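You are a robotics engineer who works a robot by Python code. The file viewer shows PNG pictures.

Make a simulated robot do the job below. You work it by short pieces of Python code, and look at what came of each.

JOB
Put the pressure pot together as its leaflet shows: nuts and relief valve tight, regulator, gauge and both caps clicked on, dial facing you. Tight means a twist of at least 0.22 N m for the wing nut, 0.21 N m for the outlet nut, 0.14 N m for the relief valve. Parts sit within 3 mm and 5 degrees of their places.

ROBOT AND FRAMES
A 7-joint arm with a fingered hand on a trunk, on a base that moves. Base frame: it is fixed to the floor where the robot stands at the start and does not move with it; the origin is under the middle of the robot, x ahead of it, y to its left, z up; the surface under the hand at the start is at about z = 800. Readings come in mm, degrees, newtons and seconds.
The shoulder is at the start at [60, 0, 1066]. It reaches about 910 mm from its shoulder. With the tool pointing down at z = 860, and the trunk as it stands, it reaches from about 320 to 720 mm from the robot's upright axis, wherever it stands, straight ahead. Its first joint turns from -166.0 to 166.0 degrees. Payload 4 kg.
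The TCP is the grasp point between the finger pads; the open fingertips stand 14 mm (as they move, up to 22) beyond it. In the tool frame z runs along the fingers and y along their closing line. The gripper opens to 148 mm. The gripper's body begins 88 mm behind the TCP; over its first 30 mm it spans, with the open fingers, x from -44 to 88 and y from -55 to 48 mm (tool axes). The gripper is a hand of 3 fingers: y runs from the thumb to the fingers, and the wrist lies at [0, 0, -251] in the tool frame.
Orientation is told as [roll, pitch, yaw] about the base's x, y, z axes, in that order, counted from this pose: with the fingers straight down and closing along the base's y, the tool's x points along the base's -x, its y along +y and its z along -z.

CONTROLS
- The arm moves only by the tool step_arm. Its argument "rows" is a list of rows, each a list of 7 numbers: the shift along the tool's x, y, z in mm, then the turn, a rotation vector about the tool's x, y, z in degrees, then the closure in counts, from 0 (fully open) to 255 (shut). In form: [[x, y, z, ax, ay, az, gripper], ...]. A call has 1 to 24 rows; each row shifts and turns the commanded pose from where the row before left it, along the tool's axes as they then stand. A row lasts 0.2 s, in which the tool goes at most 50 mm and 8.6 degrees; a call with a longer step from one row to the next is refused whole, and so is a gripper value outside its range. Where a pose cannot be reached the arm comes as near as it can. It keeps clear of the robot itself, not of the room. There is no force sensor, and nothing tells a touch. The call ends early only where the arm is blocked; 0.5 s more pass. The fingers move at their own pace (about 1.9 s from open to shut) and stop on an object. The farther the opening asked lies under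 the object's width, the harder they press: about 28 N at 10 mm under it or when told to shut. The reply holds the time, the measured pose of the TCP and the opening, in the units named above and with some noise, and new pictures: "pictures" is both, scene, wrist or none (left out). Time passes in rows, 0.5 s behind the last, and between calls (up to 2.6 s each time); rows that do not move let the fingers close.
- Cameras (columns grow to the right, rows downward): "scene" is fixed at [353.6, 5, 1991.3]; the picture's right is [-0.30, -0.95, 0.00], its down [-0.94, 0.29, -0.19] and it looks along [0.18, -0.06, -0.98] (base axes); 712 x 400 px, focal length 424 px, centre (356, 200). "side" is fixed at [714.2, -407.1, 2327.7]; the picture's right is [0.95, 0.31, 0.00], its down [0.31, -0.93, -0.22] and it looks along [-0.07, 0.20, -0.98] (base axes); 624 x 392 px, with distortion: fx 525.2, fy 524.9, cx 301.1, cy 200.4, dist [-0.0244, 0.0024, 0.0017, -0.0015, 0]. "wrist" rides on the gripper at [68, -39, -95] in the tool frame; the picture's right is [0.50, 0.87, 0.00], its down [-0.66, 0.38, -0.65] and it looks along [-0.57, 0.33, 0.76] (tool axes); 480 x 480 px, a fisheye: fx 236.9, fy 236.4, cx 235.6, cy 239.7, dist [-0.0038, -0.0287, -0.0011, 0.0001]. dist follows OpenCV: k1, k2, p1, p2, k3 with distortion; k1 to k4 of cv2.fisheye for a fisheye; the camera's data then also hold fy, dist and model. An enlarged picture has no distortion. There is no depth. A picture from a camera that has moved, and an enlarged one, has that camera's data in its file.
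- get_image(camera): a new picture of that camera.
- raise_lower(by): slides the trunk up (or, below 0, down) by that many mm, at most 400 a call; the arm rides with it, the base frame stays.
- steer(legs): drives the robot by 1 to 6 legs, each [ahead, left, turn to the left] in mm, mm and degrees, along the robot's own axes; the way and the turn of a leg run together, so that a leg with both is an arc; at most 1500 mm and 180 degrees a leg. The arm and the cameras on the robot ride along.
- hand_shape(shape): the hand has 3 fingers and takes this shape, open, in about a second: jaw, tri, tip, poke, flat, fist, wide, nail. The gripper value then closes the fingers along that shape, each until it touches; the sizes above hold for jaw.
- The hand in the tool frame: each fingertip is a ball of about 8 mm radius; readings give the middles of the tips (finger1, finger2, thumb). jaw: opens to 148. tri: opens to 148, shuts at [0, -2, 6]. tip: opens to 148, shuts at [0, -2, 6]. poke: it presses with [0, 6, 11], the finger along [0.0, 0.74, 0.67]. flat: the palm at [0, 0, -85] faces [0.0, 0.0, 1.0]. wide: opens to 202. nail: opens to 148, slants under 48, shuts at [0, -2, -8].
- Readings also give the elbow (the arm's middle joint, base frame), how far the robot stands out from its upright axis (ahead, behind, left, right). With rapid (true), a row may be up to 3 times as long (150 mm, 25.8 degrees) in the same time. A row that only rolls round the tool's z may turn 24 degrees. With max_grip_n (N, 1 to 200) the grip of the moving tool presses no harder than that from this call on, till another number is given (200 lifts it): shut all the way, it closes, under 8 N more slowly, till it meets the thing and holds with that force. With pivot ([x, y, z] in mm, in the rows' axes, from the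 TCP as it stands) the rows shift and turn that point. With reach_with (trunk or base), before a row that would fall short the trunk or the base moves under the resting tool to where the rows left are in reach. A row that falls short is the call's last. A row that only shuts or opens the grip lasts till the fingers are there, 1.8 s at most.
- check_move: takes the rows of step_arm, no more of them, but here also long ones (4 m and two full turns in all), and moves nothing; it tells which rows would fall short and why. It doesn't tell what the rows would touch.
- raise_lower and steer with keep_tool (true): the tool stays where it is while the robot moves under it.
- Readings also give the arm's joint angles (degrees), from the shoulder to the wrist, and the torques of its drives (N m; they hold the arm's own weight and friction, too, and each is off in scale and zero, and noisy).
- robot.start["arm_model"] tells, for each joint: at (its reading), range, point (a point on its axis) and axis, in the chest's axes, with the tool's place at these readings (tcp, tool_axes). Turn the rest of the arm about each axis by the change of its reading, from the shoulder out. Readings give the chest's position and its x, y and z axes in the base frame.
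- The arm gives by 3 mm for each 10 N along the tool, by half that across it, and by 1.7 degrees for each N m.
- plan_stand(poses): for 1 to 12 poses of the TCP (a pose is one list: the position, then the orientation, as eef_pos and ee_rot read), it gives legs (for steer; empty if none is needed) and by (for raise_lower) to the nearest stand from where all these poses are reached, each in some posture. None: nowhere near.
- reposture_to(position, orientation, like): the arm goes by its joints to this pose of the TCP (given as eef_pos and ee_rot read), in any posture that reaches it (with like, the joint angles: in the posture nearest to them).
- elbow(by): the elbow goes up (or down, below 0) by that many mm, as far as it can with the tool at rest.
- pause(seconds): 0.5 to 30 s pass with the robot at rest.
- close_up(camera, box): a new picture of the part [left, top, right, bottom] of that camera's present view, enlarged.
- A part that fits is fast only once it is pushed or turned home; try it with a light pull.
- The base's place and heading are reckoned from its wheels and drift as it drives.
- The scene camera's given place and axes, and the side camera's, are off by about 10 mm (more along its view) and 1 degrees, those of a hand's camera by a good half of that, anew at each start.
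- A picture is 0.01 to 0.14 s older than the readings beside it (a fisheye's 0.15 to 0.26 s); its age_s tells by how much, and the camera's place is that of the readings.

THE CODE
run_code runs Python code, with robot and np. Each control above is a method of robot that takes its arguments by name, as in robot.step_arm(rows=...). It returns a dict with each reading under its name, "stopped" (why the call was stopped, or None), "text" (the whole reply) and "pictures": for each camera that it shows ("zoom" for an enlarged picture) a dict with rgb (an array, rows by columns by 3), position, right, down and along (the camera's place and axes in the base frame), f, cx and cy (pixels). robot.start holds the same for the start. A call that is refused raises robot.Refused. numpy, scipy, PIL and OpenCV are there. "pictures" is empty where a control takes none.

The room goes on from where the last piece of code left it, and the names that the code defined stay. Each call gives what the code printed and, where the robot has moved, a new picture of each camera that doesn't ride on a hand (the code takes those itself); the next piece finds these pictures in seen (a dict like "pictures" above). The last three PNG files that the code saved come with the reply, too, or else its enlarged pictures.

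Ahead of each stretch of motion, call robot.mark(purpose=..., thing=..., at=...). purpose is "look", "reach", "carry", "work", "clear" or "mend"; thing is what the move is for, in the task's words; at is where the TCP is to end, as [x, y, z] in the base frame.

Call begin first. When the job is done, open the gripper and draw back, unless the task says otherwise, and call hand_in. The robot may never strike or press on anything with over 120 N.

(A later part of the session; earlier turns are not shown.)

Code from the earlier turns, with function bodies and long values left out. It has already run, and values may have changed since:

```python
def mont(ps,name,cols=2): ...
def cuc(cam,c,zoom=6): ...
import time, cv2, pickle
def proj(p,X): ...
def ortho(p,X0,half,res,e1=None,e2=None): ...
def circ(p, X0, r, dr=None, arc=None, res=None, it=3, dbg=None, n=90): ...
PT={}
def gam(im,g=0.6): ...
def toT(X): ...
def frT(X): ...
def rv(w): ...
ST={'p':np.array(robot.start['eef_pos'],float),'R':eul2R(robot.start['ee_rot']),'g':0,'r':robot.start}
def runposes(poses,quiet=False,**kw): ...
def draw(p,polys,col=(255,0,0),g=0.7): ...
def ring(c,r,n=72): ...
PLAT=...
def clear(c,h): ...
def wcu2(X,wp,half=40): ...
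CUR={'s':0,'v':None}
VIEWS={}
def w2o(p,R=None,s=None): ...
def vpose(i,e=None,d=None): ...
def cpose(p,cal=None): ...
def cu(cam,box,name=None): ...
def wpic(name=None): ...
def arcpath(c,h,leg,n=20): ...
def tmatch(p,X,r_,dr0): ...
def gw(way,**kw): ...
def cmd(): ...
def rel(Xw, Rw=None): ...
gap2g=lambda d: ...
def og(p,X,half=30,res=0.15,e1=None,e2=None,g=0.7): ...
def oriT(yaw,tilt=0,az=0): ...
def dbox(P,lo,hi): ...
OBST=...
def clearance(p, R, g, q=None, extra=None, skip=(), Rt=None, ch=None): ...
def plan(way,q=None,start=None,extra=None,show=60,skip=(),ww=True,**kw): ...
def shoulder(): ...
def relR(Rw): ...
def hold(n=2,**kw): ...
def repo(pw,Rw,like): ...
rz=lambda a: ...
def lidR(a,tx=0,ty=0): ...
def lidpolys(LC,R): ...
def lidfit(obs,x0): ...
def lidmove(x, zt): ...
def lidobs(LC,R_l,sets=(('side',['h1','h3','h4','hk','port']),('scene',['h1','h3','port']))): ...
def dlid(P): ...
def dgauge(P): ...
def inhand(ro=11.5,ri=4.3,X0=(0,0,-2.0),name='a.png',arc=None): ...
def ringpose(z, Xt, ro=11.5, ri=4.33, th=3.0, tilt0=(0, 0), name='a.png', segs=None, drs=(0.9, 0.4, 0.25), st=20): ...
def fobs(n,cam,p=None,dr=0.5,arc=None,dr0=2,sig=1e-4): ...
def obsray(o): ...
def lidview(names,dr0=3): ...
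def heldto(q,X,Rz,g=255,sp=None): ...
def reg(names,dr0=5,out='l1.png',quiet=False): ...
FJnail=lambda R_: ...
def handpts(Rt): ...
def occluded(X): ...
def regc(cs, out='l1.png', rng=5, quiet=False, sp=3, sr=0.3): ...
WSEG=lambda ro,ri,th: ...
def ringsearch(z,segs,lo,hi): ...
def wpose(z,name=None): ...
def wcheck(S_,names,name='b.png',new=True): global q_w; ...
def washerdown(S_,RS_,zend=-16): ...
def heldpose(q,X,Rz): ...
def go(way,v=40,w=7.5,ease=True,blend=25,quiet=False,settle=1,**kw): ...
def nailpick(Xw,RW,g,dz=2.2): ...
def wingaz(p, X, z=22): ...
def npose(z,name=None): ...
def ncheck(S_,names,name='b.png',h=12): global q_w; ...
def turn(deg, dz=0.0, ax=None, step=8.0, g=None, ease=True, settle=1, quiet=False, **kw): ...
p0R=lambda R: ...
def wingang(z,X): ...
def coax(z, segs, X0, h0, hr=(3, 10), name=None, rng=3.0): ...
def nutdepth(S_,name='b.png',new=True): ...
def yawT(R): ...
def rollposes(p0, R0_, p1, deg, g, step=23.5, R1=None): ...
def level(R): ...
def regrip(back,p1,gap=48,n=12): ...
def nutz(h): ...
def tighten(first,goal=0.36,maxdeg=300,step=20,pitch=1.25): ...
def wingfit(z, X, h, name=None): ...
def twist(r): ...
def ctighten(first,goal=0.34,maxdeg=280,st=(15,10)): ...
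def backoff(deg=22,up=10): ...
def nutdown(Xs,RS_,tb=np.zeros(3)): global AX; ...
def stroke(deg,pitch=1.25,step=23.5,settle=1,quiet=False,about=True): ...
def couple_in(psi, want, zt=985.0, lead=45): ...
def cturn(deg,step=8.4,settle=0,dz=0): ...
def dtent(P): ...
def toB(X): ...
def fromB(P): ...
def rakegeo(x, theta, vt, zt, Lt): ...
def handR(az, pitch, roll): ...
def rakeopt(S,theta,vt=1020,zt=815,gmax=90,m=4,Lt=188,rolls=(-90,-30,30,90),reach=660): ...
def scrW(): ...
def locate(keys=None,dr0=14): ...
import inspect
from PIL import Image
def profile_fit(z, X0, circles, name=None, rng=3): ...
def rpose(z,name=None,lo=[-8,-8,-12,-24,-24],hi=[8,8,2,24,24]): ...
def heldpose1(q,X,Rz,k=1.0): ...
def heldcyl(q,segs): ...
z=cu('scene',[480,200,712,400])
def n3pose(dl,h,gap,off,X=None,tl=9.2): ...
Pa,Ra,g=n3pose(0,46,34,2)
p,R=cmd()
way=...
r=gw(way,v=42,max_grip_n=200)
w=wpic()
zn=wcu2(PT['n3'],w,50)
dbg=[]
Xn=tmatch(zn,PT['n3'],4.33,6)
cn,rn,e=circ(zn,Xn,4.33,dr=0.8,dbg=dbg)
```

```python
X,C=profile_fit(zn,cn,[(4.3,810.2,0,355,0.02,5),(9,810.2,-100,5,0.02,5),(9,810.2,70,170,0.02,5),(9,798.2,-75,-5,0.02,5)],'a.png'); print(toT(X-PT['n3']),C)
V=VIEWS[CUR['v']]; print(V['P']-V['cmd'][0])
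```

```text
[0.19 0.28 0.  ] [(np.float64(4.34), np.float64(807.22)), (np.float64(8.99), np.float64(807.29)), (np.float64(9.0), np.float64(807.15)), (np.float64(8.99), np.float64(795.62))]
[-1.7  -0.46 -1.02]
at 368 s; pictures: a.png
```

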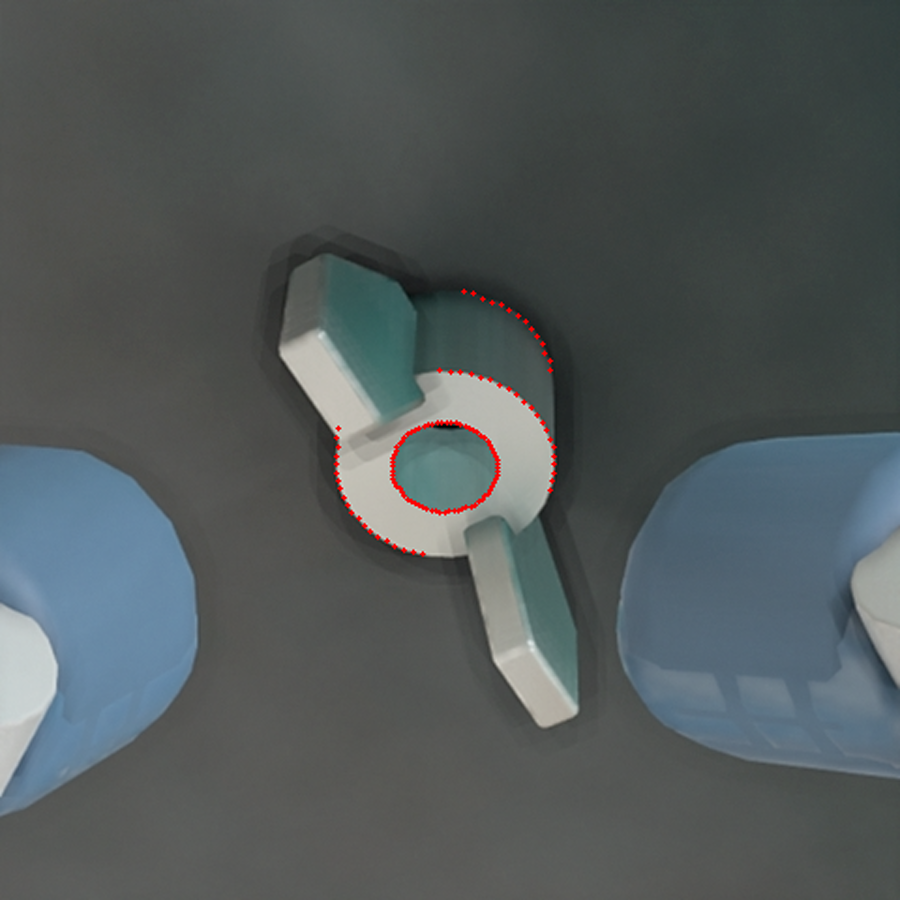

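```python
hold(1); w=wpic(); zn=wcu2(PT['n3'],w,50); cn,rn,e=circ(zn,tmatch(zn,PT['n3'],4.33,6),4.33,dr=0.8); print(toT(cn-PT['n3']),rn,e)
X,C=profile_fit(zn,cn,[(4.3,810.2,0,355,0.02,5),(9,810.2,-100,5,0.02,5),(9,810.2,70,170,0.02,5),(9,798.2,-75,-5,0.02,5)]); print(toT(X-PT['n3']),C)
V=VIEWS[CUR['v']]; print(V['P']-V['cmd'][0])
```

```text
t 367.8 pos [795.0, -425.0, 852.3] rot [1.7, -8.9, 13.7] err [-1.5  -0.46 -0.72] [-0.39 -0.03 -0.01] gap 33.1 q [-34.9, 82.0, 31.9, 29.7, -35.0, 63.8, -68.0] tau [0.55, -19.03, 2.17, -6.01, -0.07, -0.26, 0.0] chest [117.8, -721.1, 1150.1]  
[0.87 0.92 0.  ] 4.3770869852411405 0.0019697552806112162
[0.69 0.62 0.  ] [(np.float64(4.35), np.float64(810.68)), (np.float64(9.0), np.float64(810.72)), (np.float64(9.0), np.float64(810.65)), (np.float64(8.99), np.float64(798.9))]
[-1.5  -0.46 -0.72]
at 368 s; pictures: scene, side, 1042_zoom.png
```

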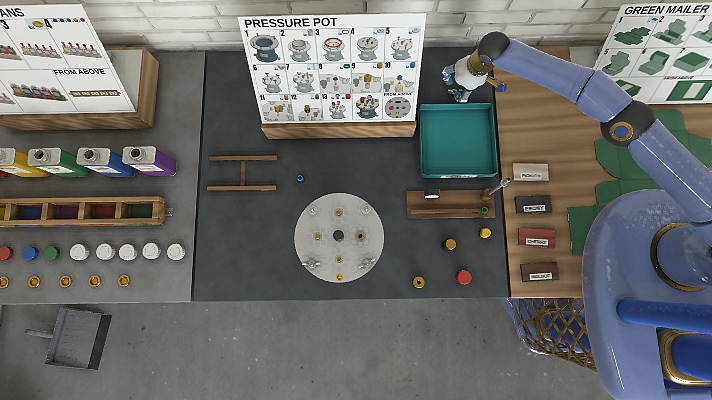

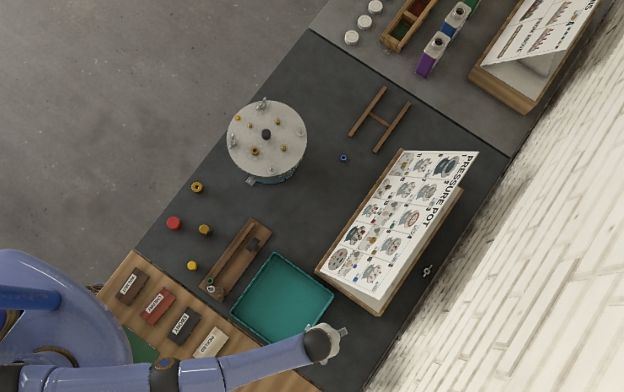

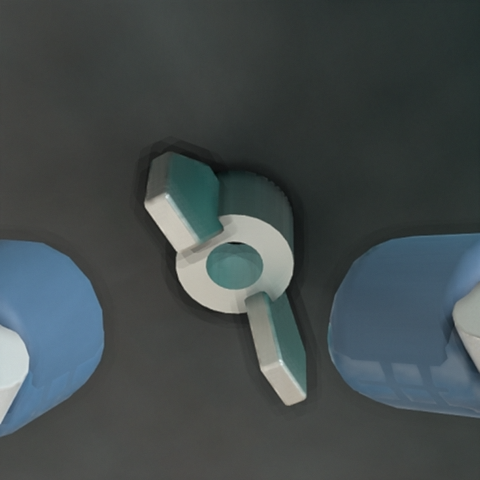

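```python
Xn=np.array([X[0],X[1],810.65]); way=[]
for t,sp in [((0,28,32,2),9),((8,23,30,2),5),((16,19,29,1.8),4),((28,15.5,28,1.6),4),((40,12.6,27,1.2),3)]:
    P_,R_,g=n3pose(*t,X=Xn); way.append((rel(P_),relR(R_),g,sp))
r=go(way,v=6,w=7,blend=2,settle=2); print(r['fingertips'])
w=wpic(); zn=wcu2(PT['n3'],w,50); Image.fromarray(cv2.resize(gam(zn['rgb'],0.8),(900,900),interpolation=cv2.INTER_CUBIC)).save('a.png')
cn,rn,e=circ(zn,tmatch(zn,PT['n3'],4.33,6),4.33,dr=0.8); P,R=vpose(CUR['v']); print(toT(cn-PT['n3']),rn,e,'in tool',R.T@(cn-P))
```

```text
t 370.1 pos [796.2, -422.2, 821.0] rot [-4.1, -8.5, 54.2] err [-1.8   0.43 -0.33] [-0.07 -0.13  0.09] gap 26.9 q [-36.4, 88.3, 34.7, 21.9, -37.3, 64.4, -110.0] tau [0.32, -18.69, 2.04, -6.33, 0.01, -0.22, 0.01] chest [117.8, -721.2, 1150.1]  
[[19.2, 10.6, 5.8], [-19.1, 10.8, 5.7], [-0.3, -22.0, 5.7]]
[-2.91  1.27  0.  ] 4.394037780346068 0.0017194472570282997 in tool [ 2.91  3.75 10.27]
at 370 s; pictures: scene, side, a.png
```

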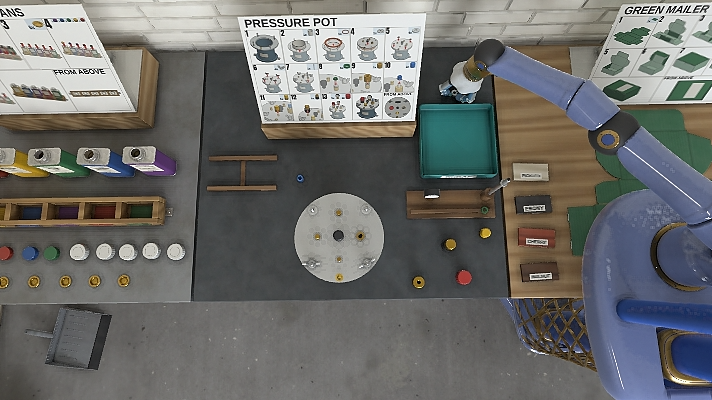

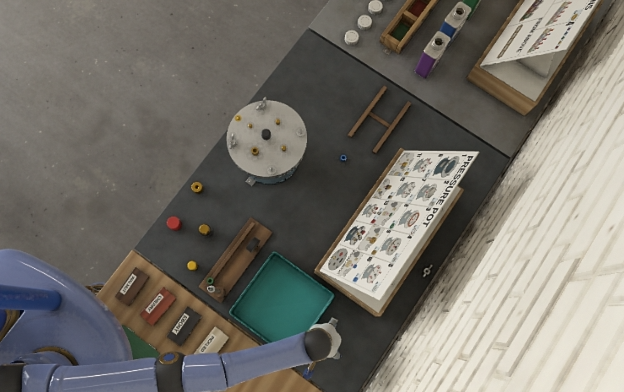

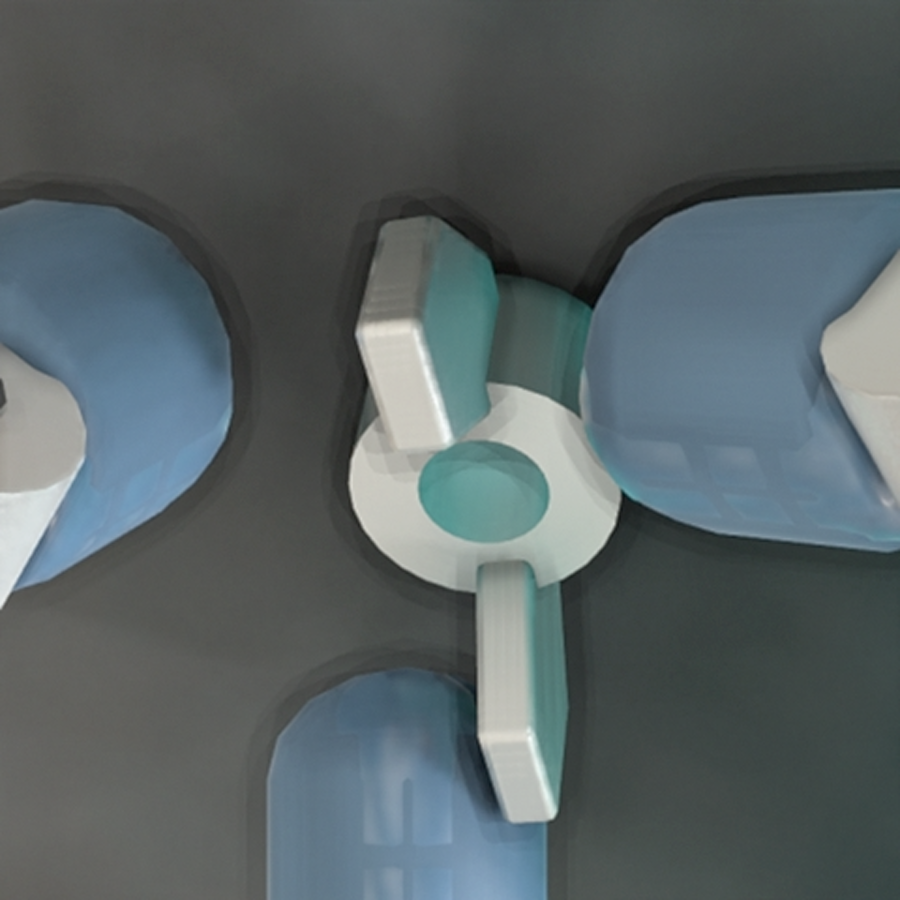

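```python
r=runposes([(ST['p'].copy(),ST['R'].copy(),255)]*2,max_grip_n=8); print(r['fingertips'])
w=wpic(); zn=wcu2(PT['n3'],w,50); Image.fromarray(cv2.resize(gam(zn['rgb'],0.8),(900,900),interpolation=cv2.INTER_CUBIC)).save('a.png')
```

```text
t 371.4 pos [796.1, -422.2, 820.9] rot [-4.0, -8.5, 54.1] err [-1.9   0.43 -0.43] [-0.02 -0.05  0.  ] gap 12.0 q [-36.4, 88.3, 34.7, 21.9, -37.2, 64.4, -109.9] tau [0.27, -18.84, 1.96, -6.24, -0.05, -0.12, -0.02] chest [117.8, -721.1, 1150.1]  
[[13.6, 6.6, 6.0], [-13.4, 6.3, 5.1], [-0.6, -11.3, 5.4]]
at 371 s; pictures: scene, side, a.png
```

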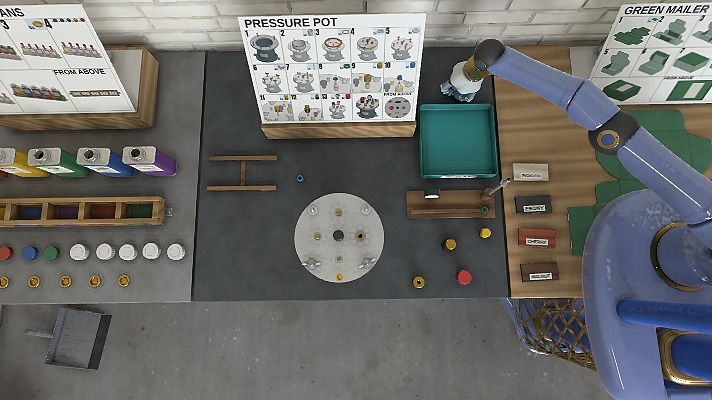

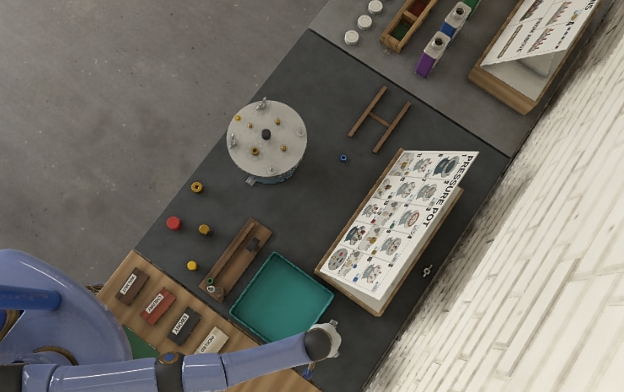

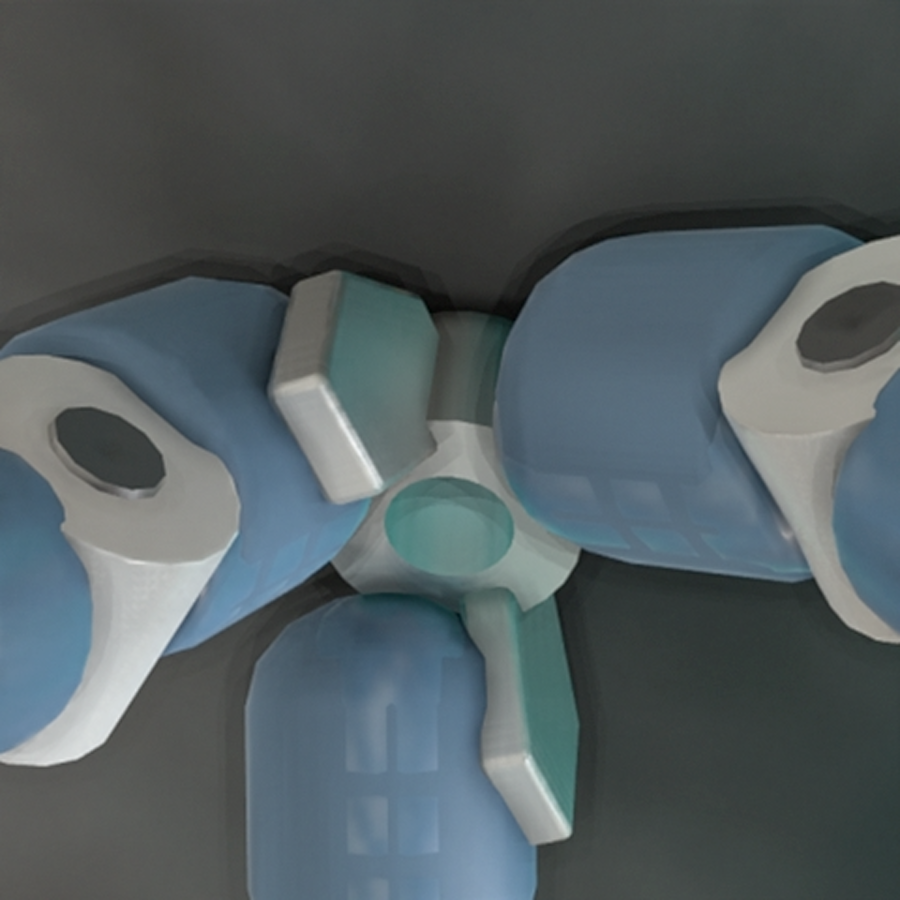

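```python
STG_n3=frT([460,-52,798.2]); robot.mark(purpose='carry',thing='wing nut',at=[float(x) for x in w2o(STG_n3+[0,0,22])])
p,R=cmd(); Rn=oriT(70,9.2,43)
r=gw([(p+[0,0,12],R,255,8),(p+[0,0,45],R,255,20)],v=15,blend=3,settle=2); print(r['fingertips'])
w=wpic(); P,R=vpose(CUR['v']); zn=wcu2(P+R@[0,0,10],w,48)
NSEG2=[(4.33,0,0,360),(9,0,-22,5),(9,12,-20,5),(9,0,100,125),(9,0,-125,-100)]
q0=ringsearch(zn,NSEG2,[-5,-4,5,-16,-16],[4,5,13,16,16]); q_w=ringpose(zn,q0[:3],tilt0=q0[3:],name='a.png',drs=(0.4,0.25),segs=NSEG2); print('axis',toT((R@rv([q_w[3],q_w[4],0]))[:,2]))
```

```text
t 373.0 pos [797.1, -422.3, 866.1] rot [-4.0, -8.5, 54.0] err [-0.9   0.33 -0.23] [-0.02 -0.05 -0.1 ] gap 12.4 q [-34.6, 81.7, 34.5, 28.5, -36.7, 65.5, -108.1] tau [0.39, -18.65, 2.5, -6.5, -0.01, -0.16, -0.06] chest [117.8, -721.1, 1150.1]  
[[13.9, 7.0, 6.1], [-12.1, 7.6, 5.5], [-0.6, -11.3, 5.4]]
ring in tool [0.04 2.89 9.2  0.15 7.93] e 0.028
axis [ 0.07 -0.02 -1.  ]
at 373 s; pictures: scene, side, a.png
```

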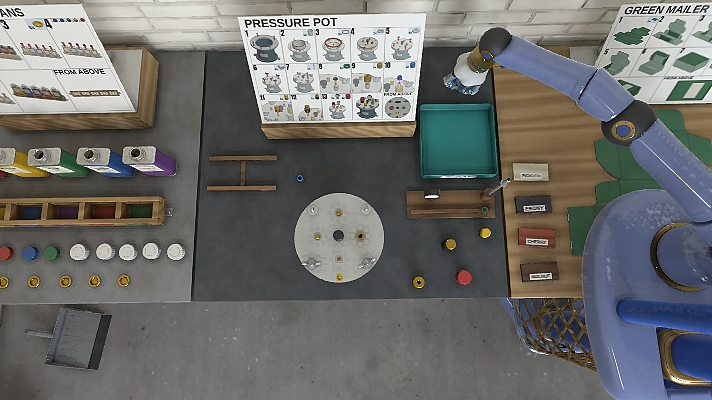

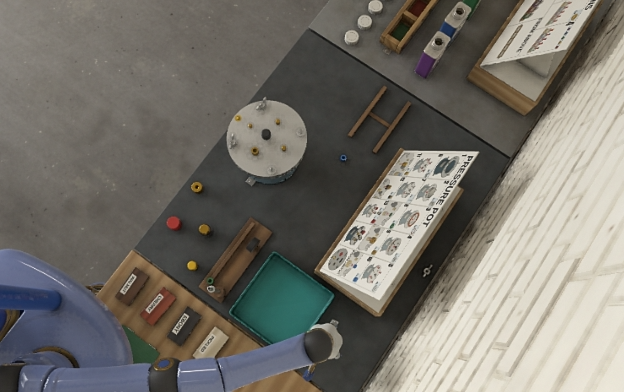

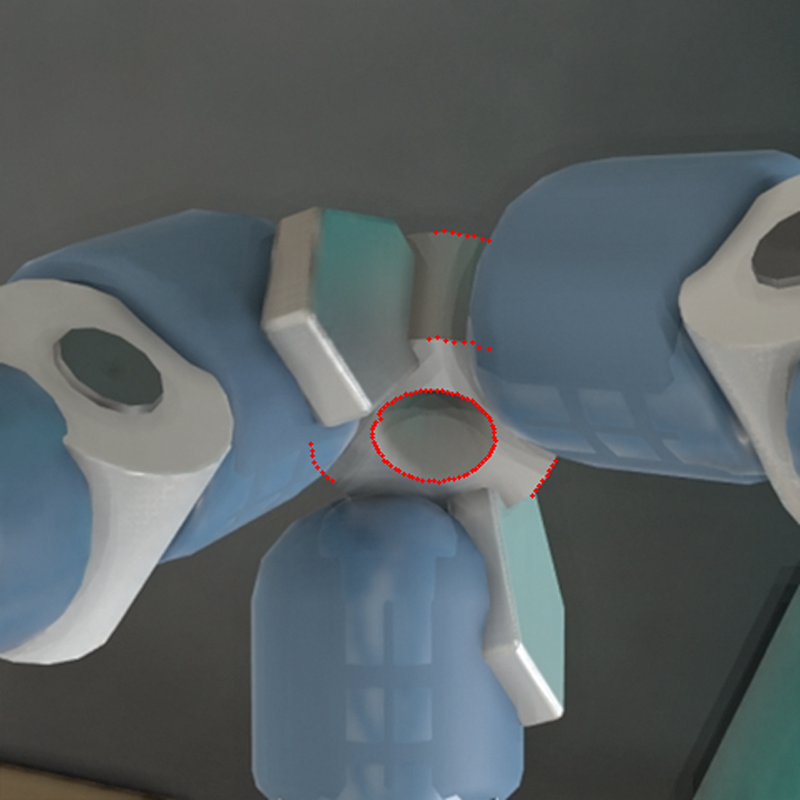

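```python
Pst,Rst=heldpose1(q_w,STG_n3+[0,0,12],oriT(-50)); p,R=cmd()
way=[(frT([860,-170,945]),oriT(55,8,43),255),(frT([670,-120,975]),oriT(10,5,43),255),(frT([500,-62,945]),oriT(-35,5,0),255),(Pst+[0,0,45],Rst,255,28),(Pst+[0,0,10],Rst,255,14)]
ps,Q=plan(way,v=42,w=8,extra=heldcyl(q_w,[(4,9)]),show=70); print(gw(way,check=True))
```

```text
rows 21 q end [-85.  74.  -1.  46.  -5.  66.  48.] qmin [ -85.   51.   -1.   32.  -35.   59. -104.] qmax [-34.  78.  33.  68.  -5.  68.  48.] {'table': (8.9, 'held', 20), 'tent': (54.4, 'f2link', 4), 'pot': (37.6, 'palm', 19), 'tray': (45.9, 'held', 0), 'gauge': (57.8, 'f2link', 20), 'holder': (40.5, 'f2link', 20), 'reg': (37.1, 'thlink', 20)}
every row is in reach
fingertips at the last pose, as now bent (base frame): [[414.0, -164.0, 821.0], [424.0, -187.0, 826.0], [403.0, -184.0, 824.0]]
at 373 s; pictures: scene, side
```

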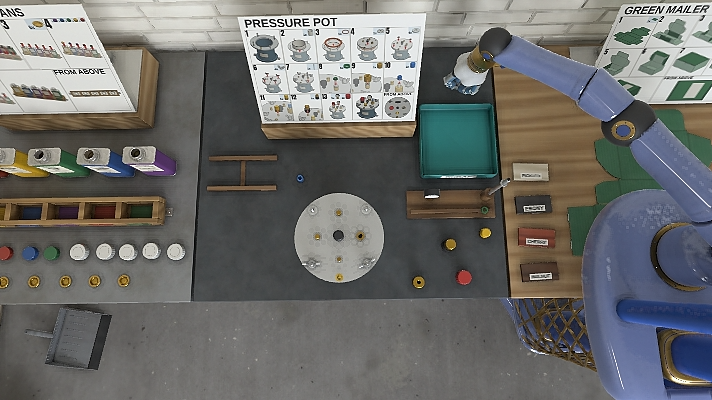

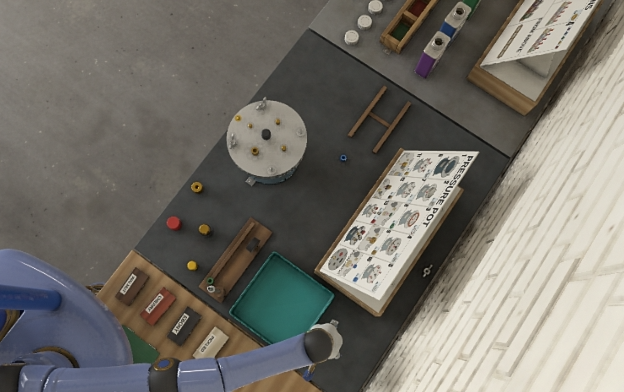

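```python
r=gw(way,v=42,w=8,settle=2); print(r['fingertips'])
w=wpic(); P,R=vpose(CUR['v']); zn=wcu2(P+R@[0,0,10],w,48)
q0=ringsearch(zn,NSEG2,[-5,-4,5,-16,-16],[4,5,13,16,16]); q_w=ringpose(zn,q0[:3],tilt0=q0[3:],name='a.png',drs=(0.4,0.25),segs=NSEG2); print('axis',toT((R@rv([q_w[3],q_w[4],0]))[:,2]),toT(P+R@q_w[:3]))
Image.fromarray(gam(w['rgb'],0.8)).resize((1200,1200),Image.BICUBIC).save('c.png')
```

```text
t 378.1 pos [412.6, -177.6, 828.6] rot [0.2, -7.9, -65.9] err [-1.47  0.2  -0.71] [ 0.05 -0.03  0.3 ] gap 11.7 q [-79.7, 74.8, 14.1, 45.8, -21.3, 66.9, 53.9] tau [0.36, -18.35, 1.33, -6.43, -0.07, 0.15, -0.02] chest [117.6, -721.0, 1150.4]  
[[13.2, 7.0, 6.6], [-12.1, 7.6, 5.5], [-0.6, -11.3, 5.4]]
ring in tool [-0.2   3.15  9.81  0.52  8.13] e 0.034
axis [-0.01 -0.   -1.  ] [458.93 -52.27 818.92]
at 378 s; pictures: scene, side, a.png, c.png
```

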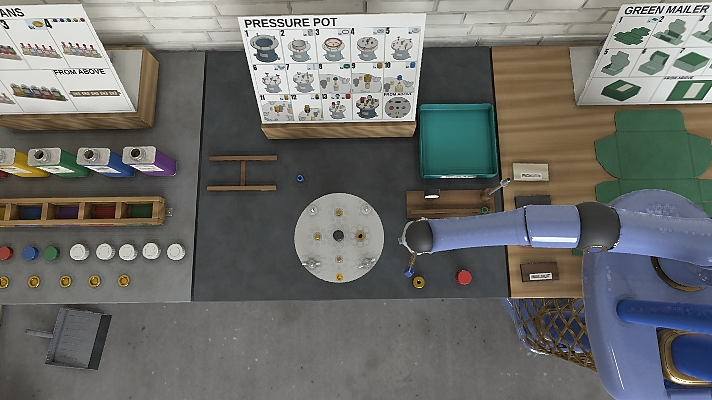

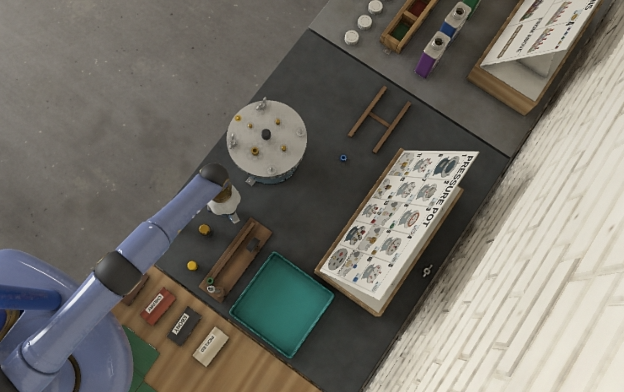

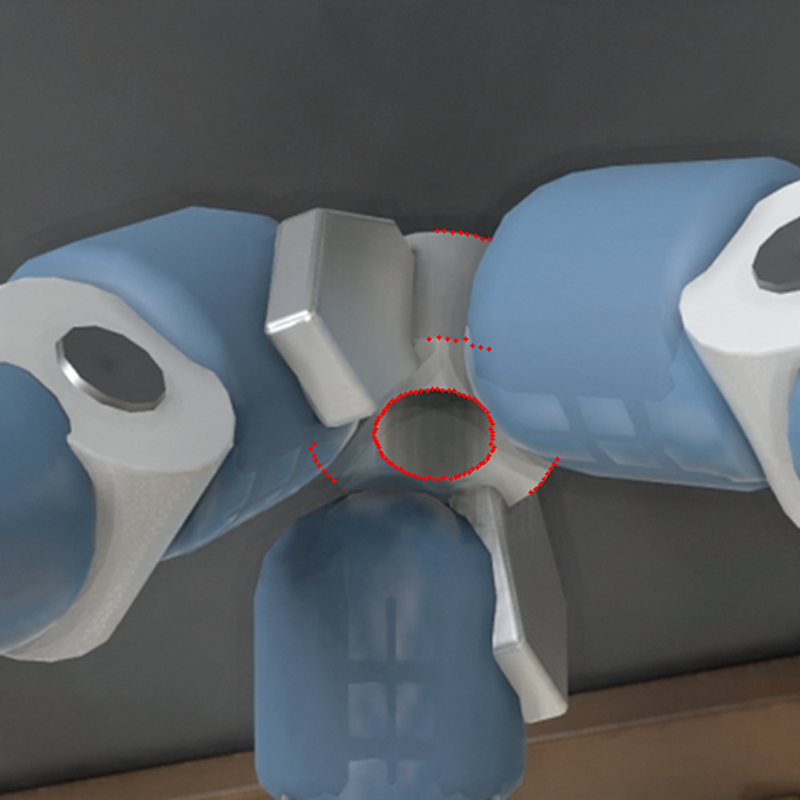

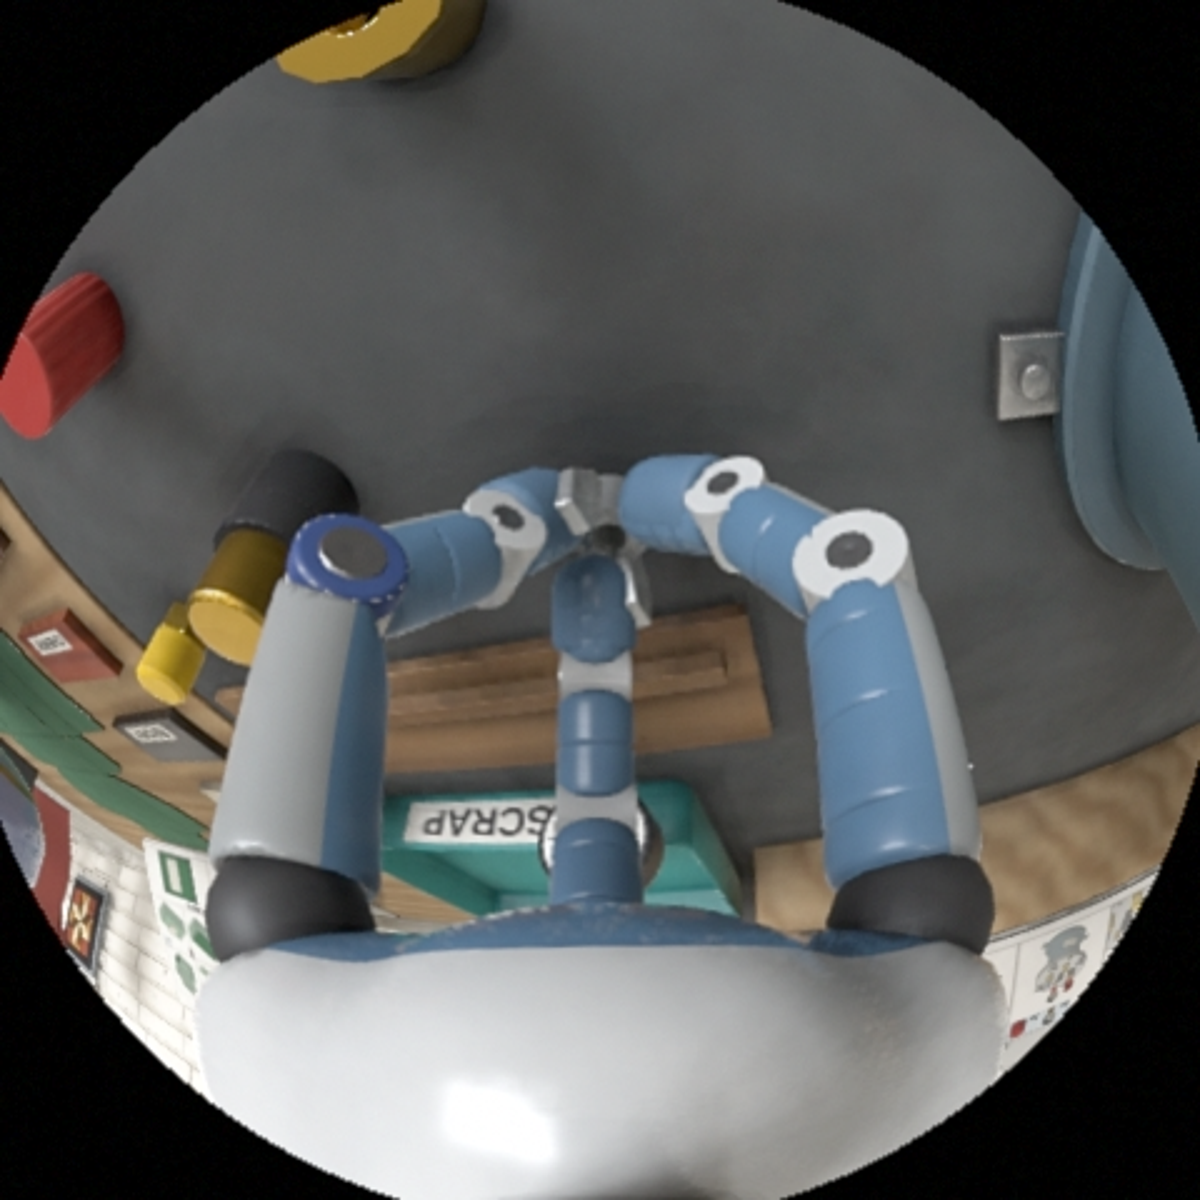

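```python
zp=cu('wrist',[0,285,80,365]); print({k:v for k,v in zp.items() if k!='rgb'})
o,_=cpose(w); print(toT(o))
X0=frT([520,-560,870]); n_=X0-o; n_[2]=0; n_/=np.linalg.norm(n_); e1=np.cross(n_,[0,0,1.])
ims=[]
for p_ in (w,zp):
    im,back,m=ortho(p_,X0,160,0.35,e1,np.array([0,0,-1.])); im=gam(im,0.7).copy()
    for zz in range(800,1000,20): y=int(m+(870-zz)/0.35); cv2.line(im,(0,y),(im.shape[1],y),(255,0,0),1); cv2.putText(im,str(zz),(5,y-2),0,0.5,(255,255,0),1)
    ims.append(im)
mont(ims,'a.png'); Image.fromarray(gam(zp['rgb'],0.7)).resize((900,900)).save('b.png'); print(PLAT)
```

```text
{'position': array([ 344.8, -122. ,  914.9]), 'right': array([ 0.59,  0.81, -0.07]), 'down': array([ 0.57, -0.36,  0.74]), 'along': array([ 0.57, -0.47, -0.67]), 'f': 250.9, 'cx': 537.8, 'cy': -58.1, 'age_s': 0.219, 'view': 112}
[373.89 -19.06 919.62]
[[ 234.   35.]
 [ 226.   81.]
 [ 196.  132.]
 [ 140.  182.]
 [  57.  217.]
 [ -29.  225.]
 [-110.  220.]
 [-219.  200.]
 [-295.  130.]
 [-320.   35.]
 [-287.  -74.]
 [-220. -119.]
 [-100. -141.]
 [   4. -139.]
 [  73. -130.]
 [ 128. -115.]
 [ 169.  -89.]
 [ 209.  -48.]
 [ 229.    5.]]
at 378 s; pictures: a.png, b.png
```

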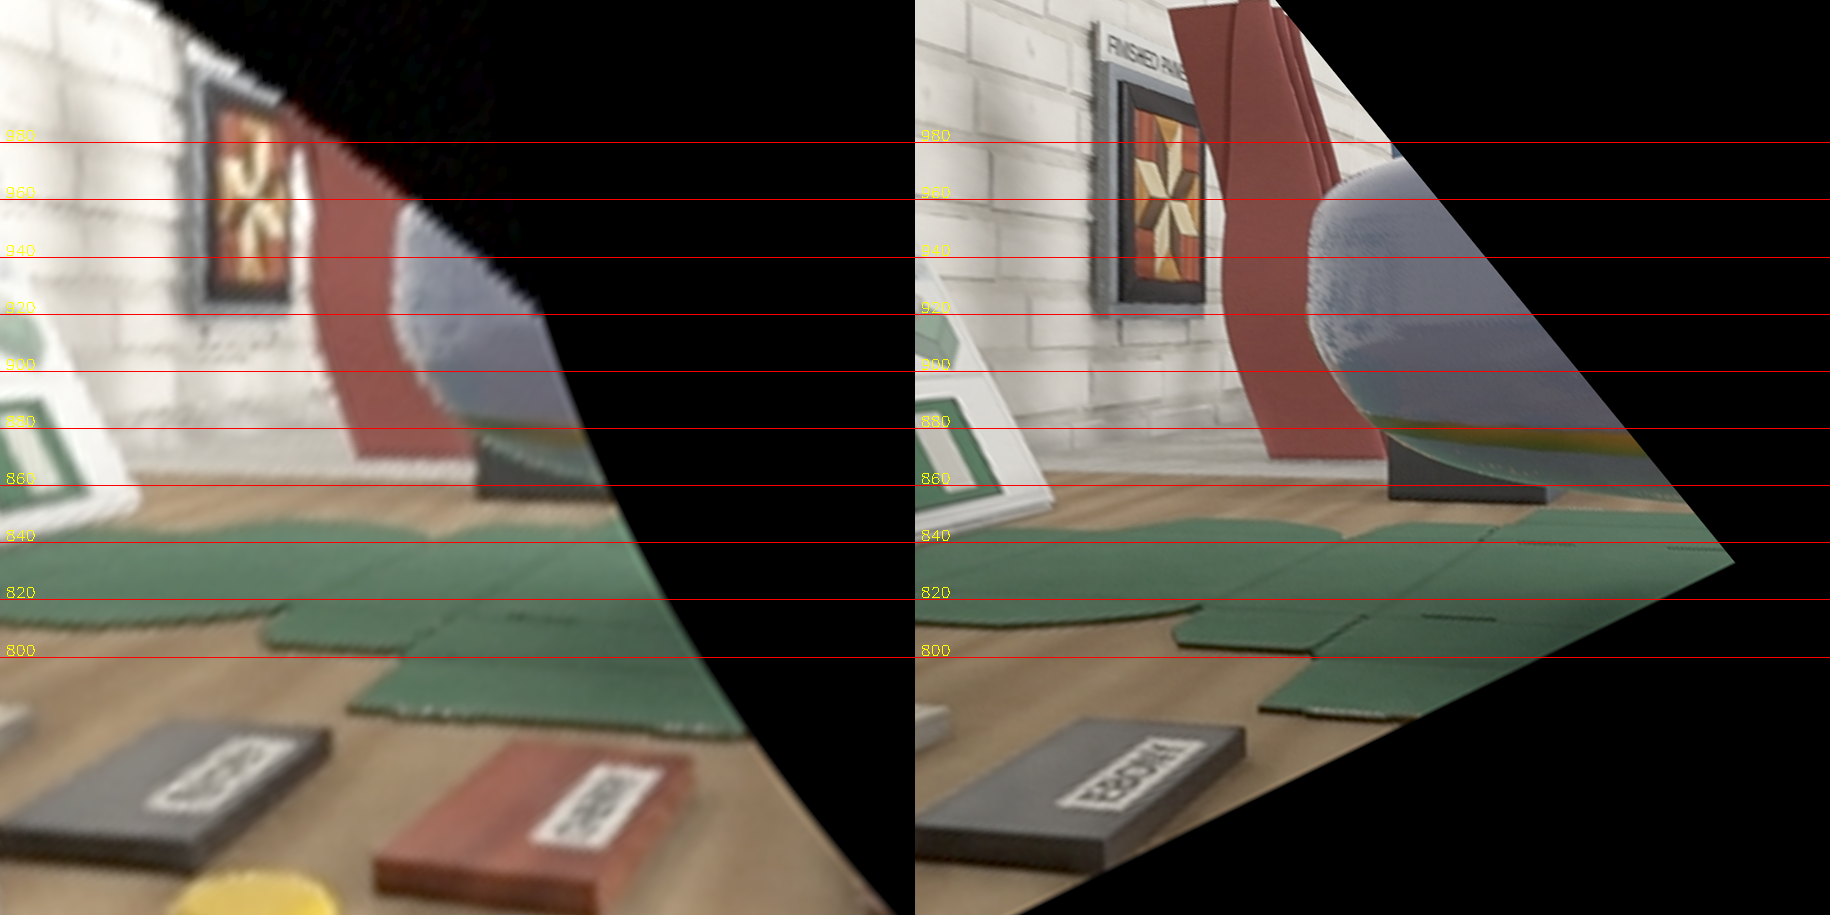

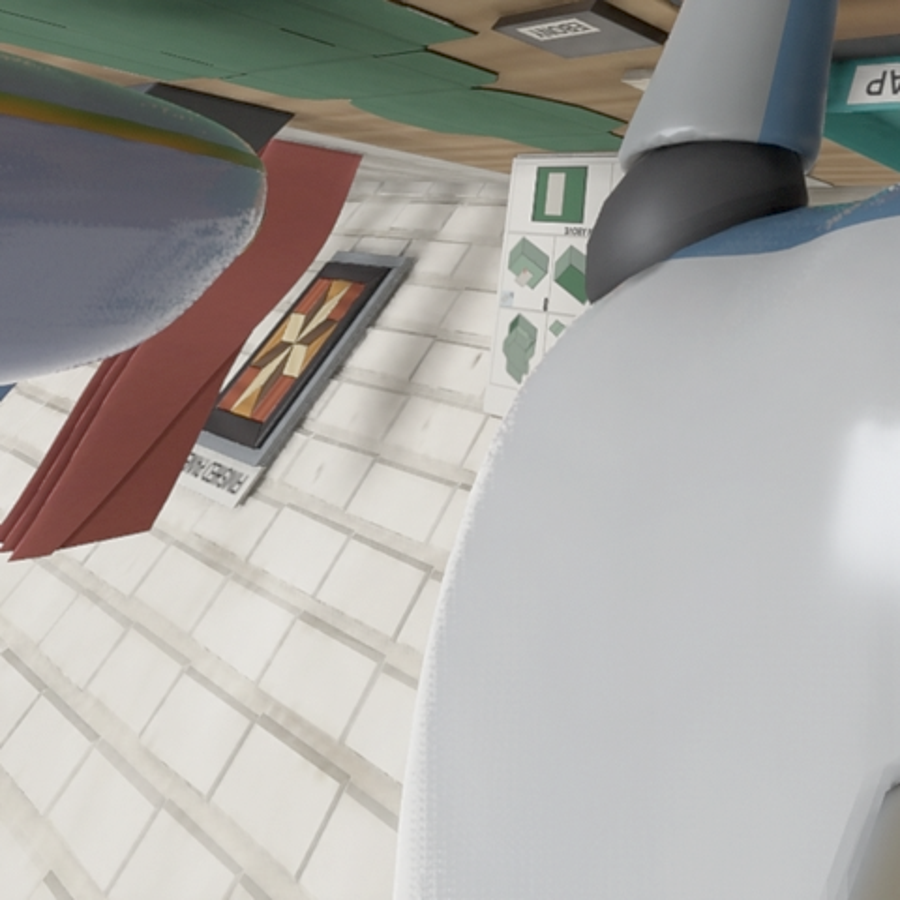

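```python
ims=[]
X0=frT([430,-560,870]); n_=X0-o; n_[2]=0; n_/=np.linalg.norm(n_); e1=np.cross(n_,[0,0,1.])
for box in ([0,200,80,280],[0,240,120,360],[0,120,240,360],[0,300,160,460]):
    try: p_=cu('wrist',box)
    except Exception as e: print(e); continue
    print(box,p_['f'],p_['cx'],p_['cy'],p_['rgb'].shape)
    im,back,m=ortho(p_,X0,220,0.5,e1,np.array([0,0,-1.])); im=gam(im,0.7).copy()[250:650]
    for zz in range(800,940,20): y=int(m+(870-zz)/0.5)-250; cv2.line(im,(0,y),(im.shape[1],y),(255,0,0),1); cv2.putText(im,str(zz),(5,y-2),0,0.5,(255,255,0),1)
    ims.append(im)
mont(ims,'a.png')
```

```text
[0, 200, 80, 280] 507.0 874.5 238.7 (480, 480, 3)
[0, 240, 120, 360] 223.9 480.1 -0.4 (480, 480, 3)
[0, 120, 240, 360] 111.9 239.8 239.8 (480, 480, 3)
[0, 300, 160, 460] 256.2 549.2 -69.6 (480, 480, 3)
at 378 s; pictures: a.png
```

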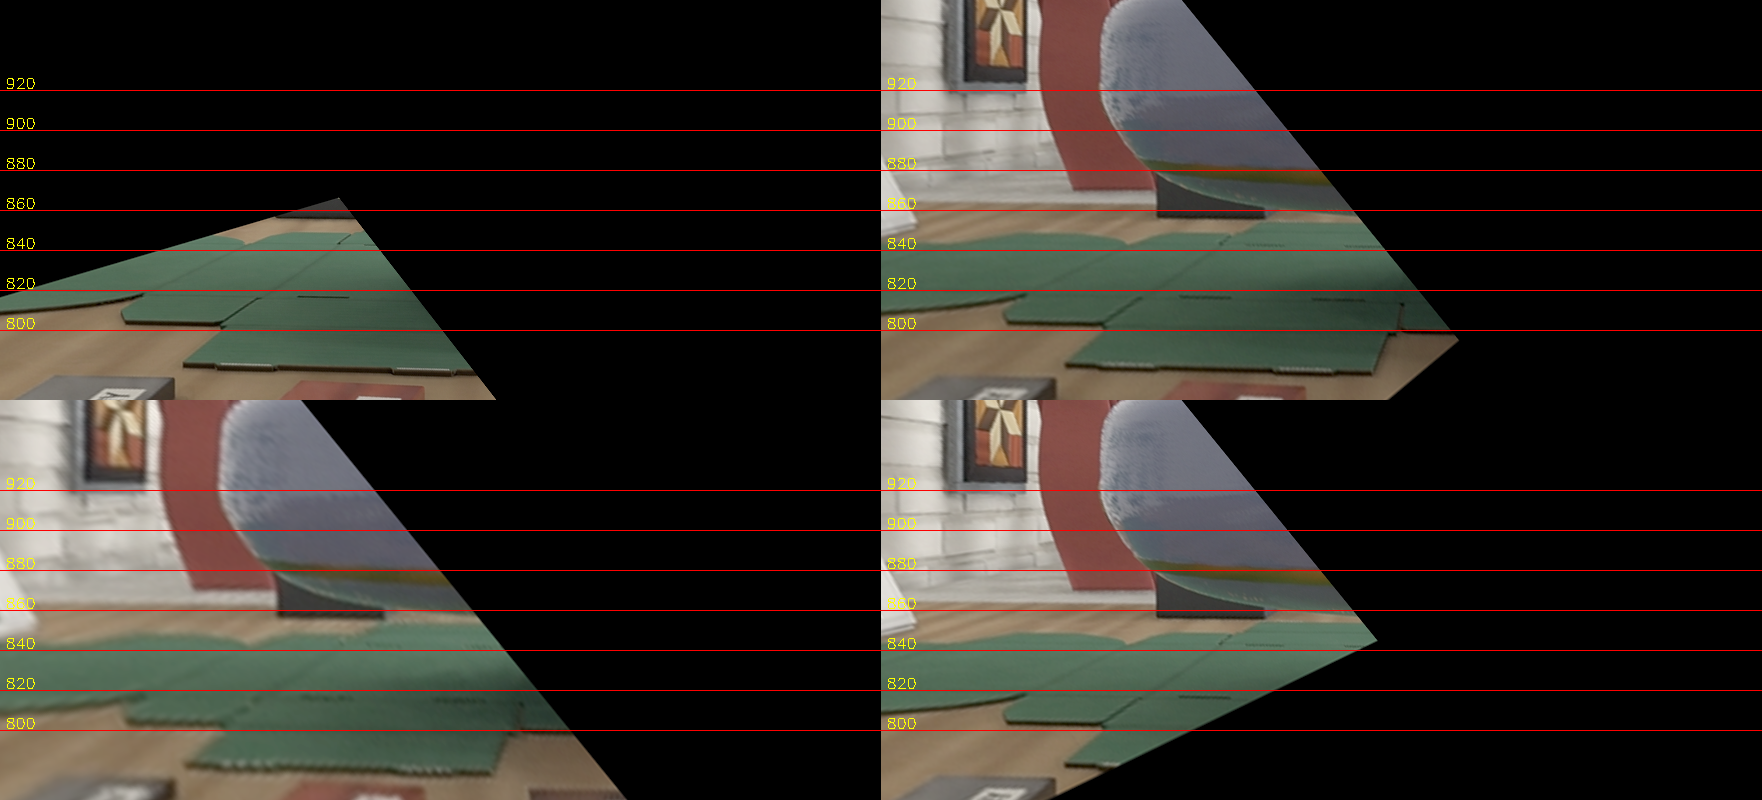

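```python
P,R=vpose(CUR['v']); top=P+R@q_w[:3]; dz=top[2]-810.2+0.4
p0=ST['p'].copy(); r=go([(p0-[0,0,dz-2.5],None,255,5),(p0-[0,0,dz],None,255,2.5)],v=5,blend=1,settle=1)
robot.mark(purpose='clear',thing='wing nut',at=[float(x) for x in ST['p']+[0,0,40]])
r=runposes([(ST['p'].copy(),ST['R'].copy(),gap2g(32))]); print(r['fingertips'])
PT['n3']=np.array([top[0],top[1],810.2])
w=wpic(); zn=wcu2(PT['n3'],w,48); Image.fromarray(cv2.resize(gam(zn['rgb'],0.8),(700,700),interpolation=cv2.INTER_CUBIC)).save('a.png')
```

```text
t 379.6 pos [412.7, -177.6, 819.5] rot [0.2, -7.9, -65.9] err [-1.37  0.2  -0.69] [ 0.05 -0.03  0.3 ] gap 12.0 q [-79.8, 75.9, 14.0, 45.2, -21.3, 66.5, 53.9] tau [0.44, -17.83, 1.13, -6.25, -0.11, 0.0, -0.02] chest [117.5, -721.1, 1150.4]  
t 380.9 pos [412.9, -177.5, 819.1] rot [0.2, -7.9, -65.9] err [-1.17  0.3  -1.09] [ 0.05 -0.03  0.3 ] gap 30.5 q [-79.8, 75.9, 14.0, 45.2, -21.3, 66.5, 53.9] tau [0.39, -18.06, 1.16, -6.57, -0.06, 0.15, -0.03] chest [117.6, -721.0, 1150.4]  
[[20.6, 12.1, 6.1], [-20.8, 12.0, 6.3], [0.5, -23.8, 6.3]]
at 381 s; pictures: scene, side, a.png
```

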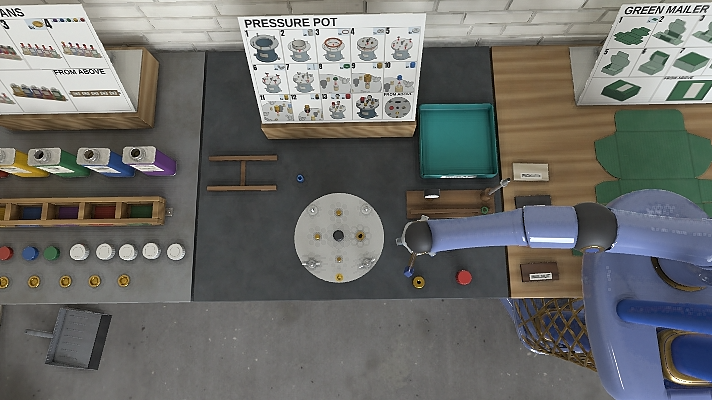

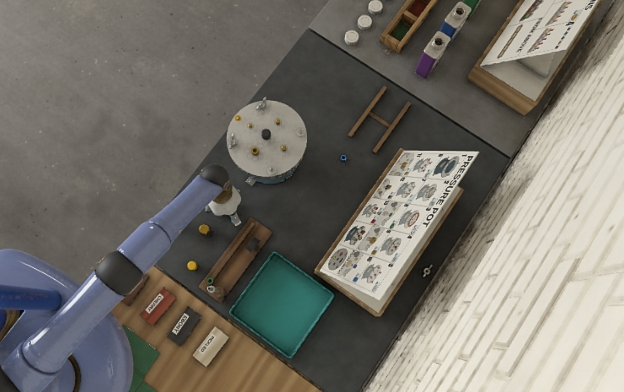

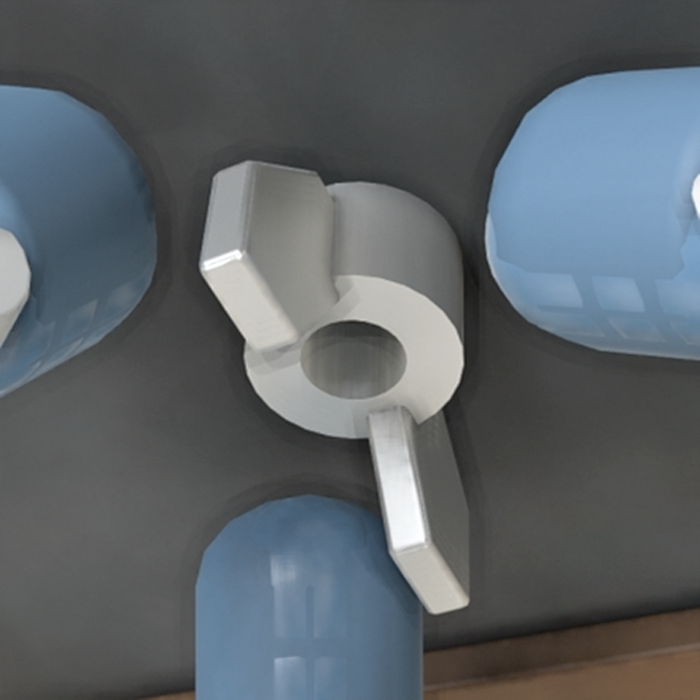

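```python
S=toT(shoulder()); print(S)
OBST['box']=lambda P:dbox(P,[757,-52,700],[972,377,887.6])
HP,HN=handpts(11)
import itertools
for drop in (0,40):
    for th,zt in ((15,812),(25,813),(35,814)):
        out=[]
        for gm in (0,15,25,35,50):
            b=rakeopt(S-[0,0,drop],th,1020,zt,gmax=max(gm,1),Lt=186,rolls=(-30,0,30),reach=662)
            out.append(None if b is None else (round(b[0][0]),b[0][1:].round().tolist(),round(b[1][4])))
        print(drop,th,out)
zs=cuc('side',proj(dict(seen['side']),frT([1020,137,810]))[0],6); Image.fromarray(og(zs,frT([1020,137,810.2]),60,0.15)).save('a.png')
```

```text
[ 383.66 -656.7  1150.4 ]
0 15 [(94, [75.0, 74.0, 15.0, 30.0], 1), (118, [80.0, 65.0, 18.0, -83.0], 15), (126, [84.0, 58.0, 19.0, 35.0], 25), (129, [86.0, 51.0, 20.0, -88.0], 33), (129, [86.0, 51.0, 20.0, -88.0], 33)]
0 25 [(95, [76.0, 75.0, 25.0, -0.0], 1), (116, [81.0, 65.0, 21.0, 25.0], 15), (123, [85.0, 58.0, 20.0, 28.0], 25), (126, [88.0, 52.0, 16.0, 25.0], 35), (126, [88.0, 52.0, 16.0, 25.0], 35)]
0 35 [(88, [72.0, 71.0, 34.0, 41.0], 1), (108, [79.0, 64.0, 27.0, -85.0], 15), (116, [83.0, 60.0, 21.0, 30.0], 25), (119, [87.0, 53.0, 19.0, 27.0], 34), (119, [87.0, 53.0, 19.0, 27.0], 34)]
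40 15 [(107, [77.0, 75.0, 15.0, 30.0], 1), (125, [82.0, 67.0, 16.0, 36.0], 15), (135, [85.0, 59.0, 16.0, -90.0], 25), (137, [88.0, 53.0, 18.0, 28.0], 34), (137, [88.0, 53.0, 18.0, 28.0], 34)]
40 25 [(102, [77.0, 75.0, 25.0, -99.0], 1), (121, [82.0, 67.0, 20.0, 26.0], 15), (129, [86.0, 60.0, 20.0, 25.0], 25), (133, [90.0, 53.0, 16.0, 24.0], 35), (133, [90.0, 52.0, 17.0, 23.0], 36)]
40 35 [(90, [73.0, 72.0, 34.0, -80.0], 1), (112, [80.0, 66.0, 27.0, -87.0], 15), (121, [85.0, 61.0, 21.0, 29.0], 25), (124, [87.0, 57.0, 20.0, 26.0], 30), (124, [87.0, 57.0, 20.0, 26.0], 30)]
at 381 s; pictures: a.png
```

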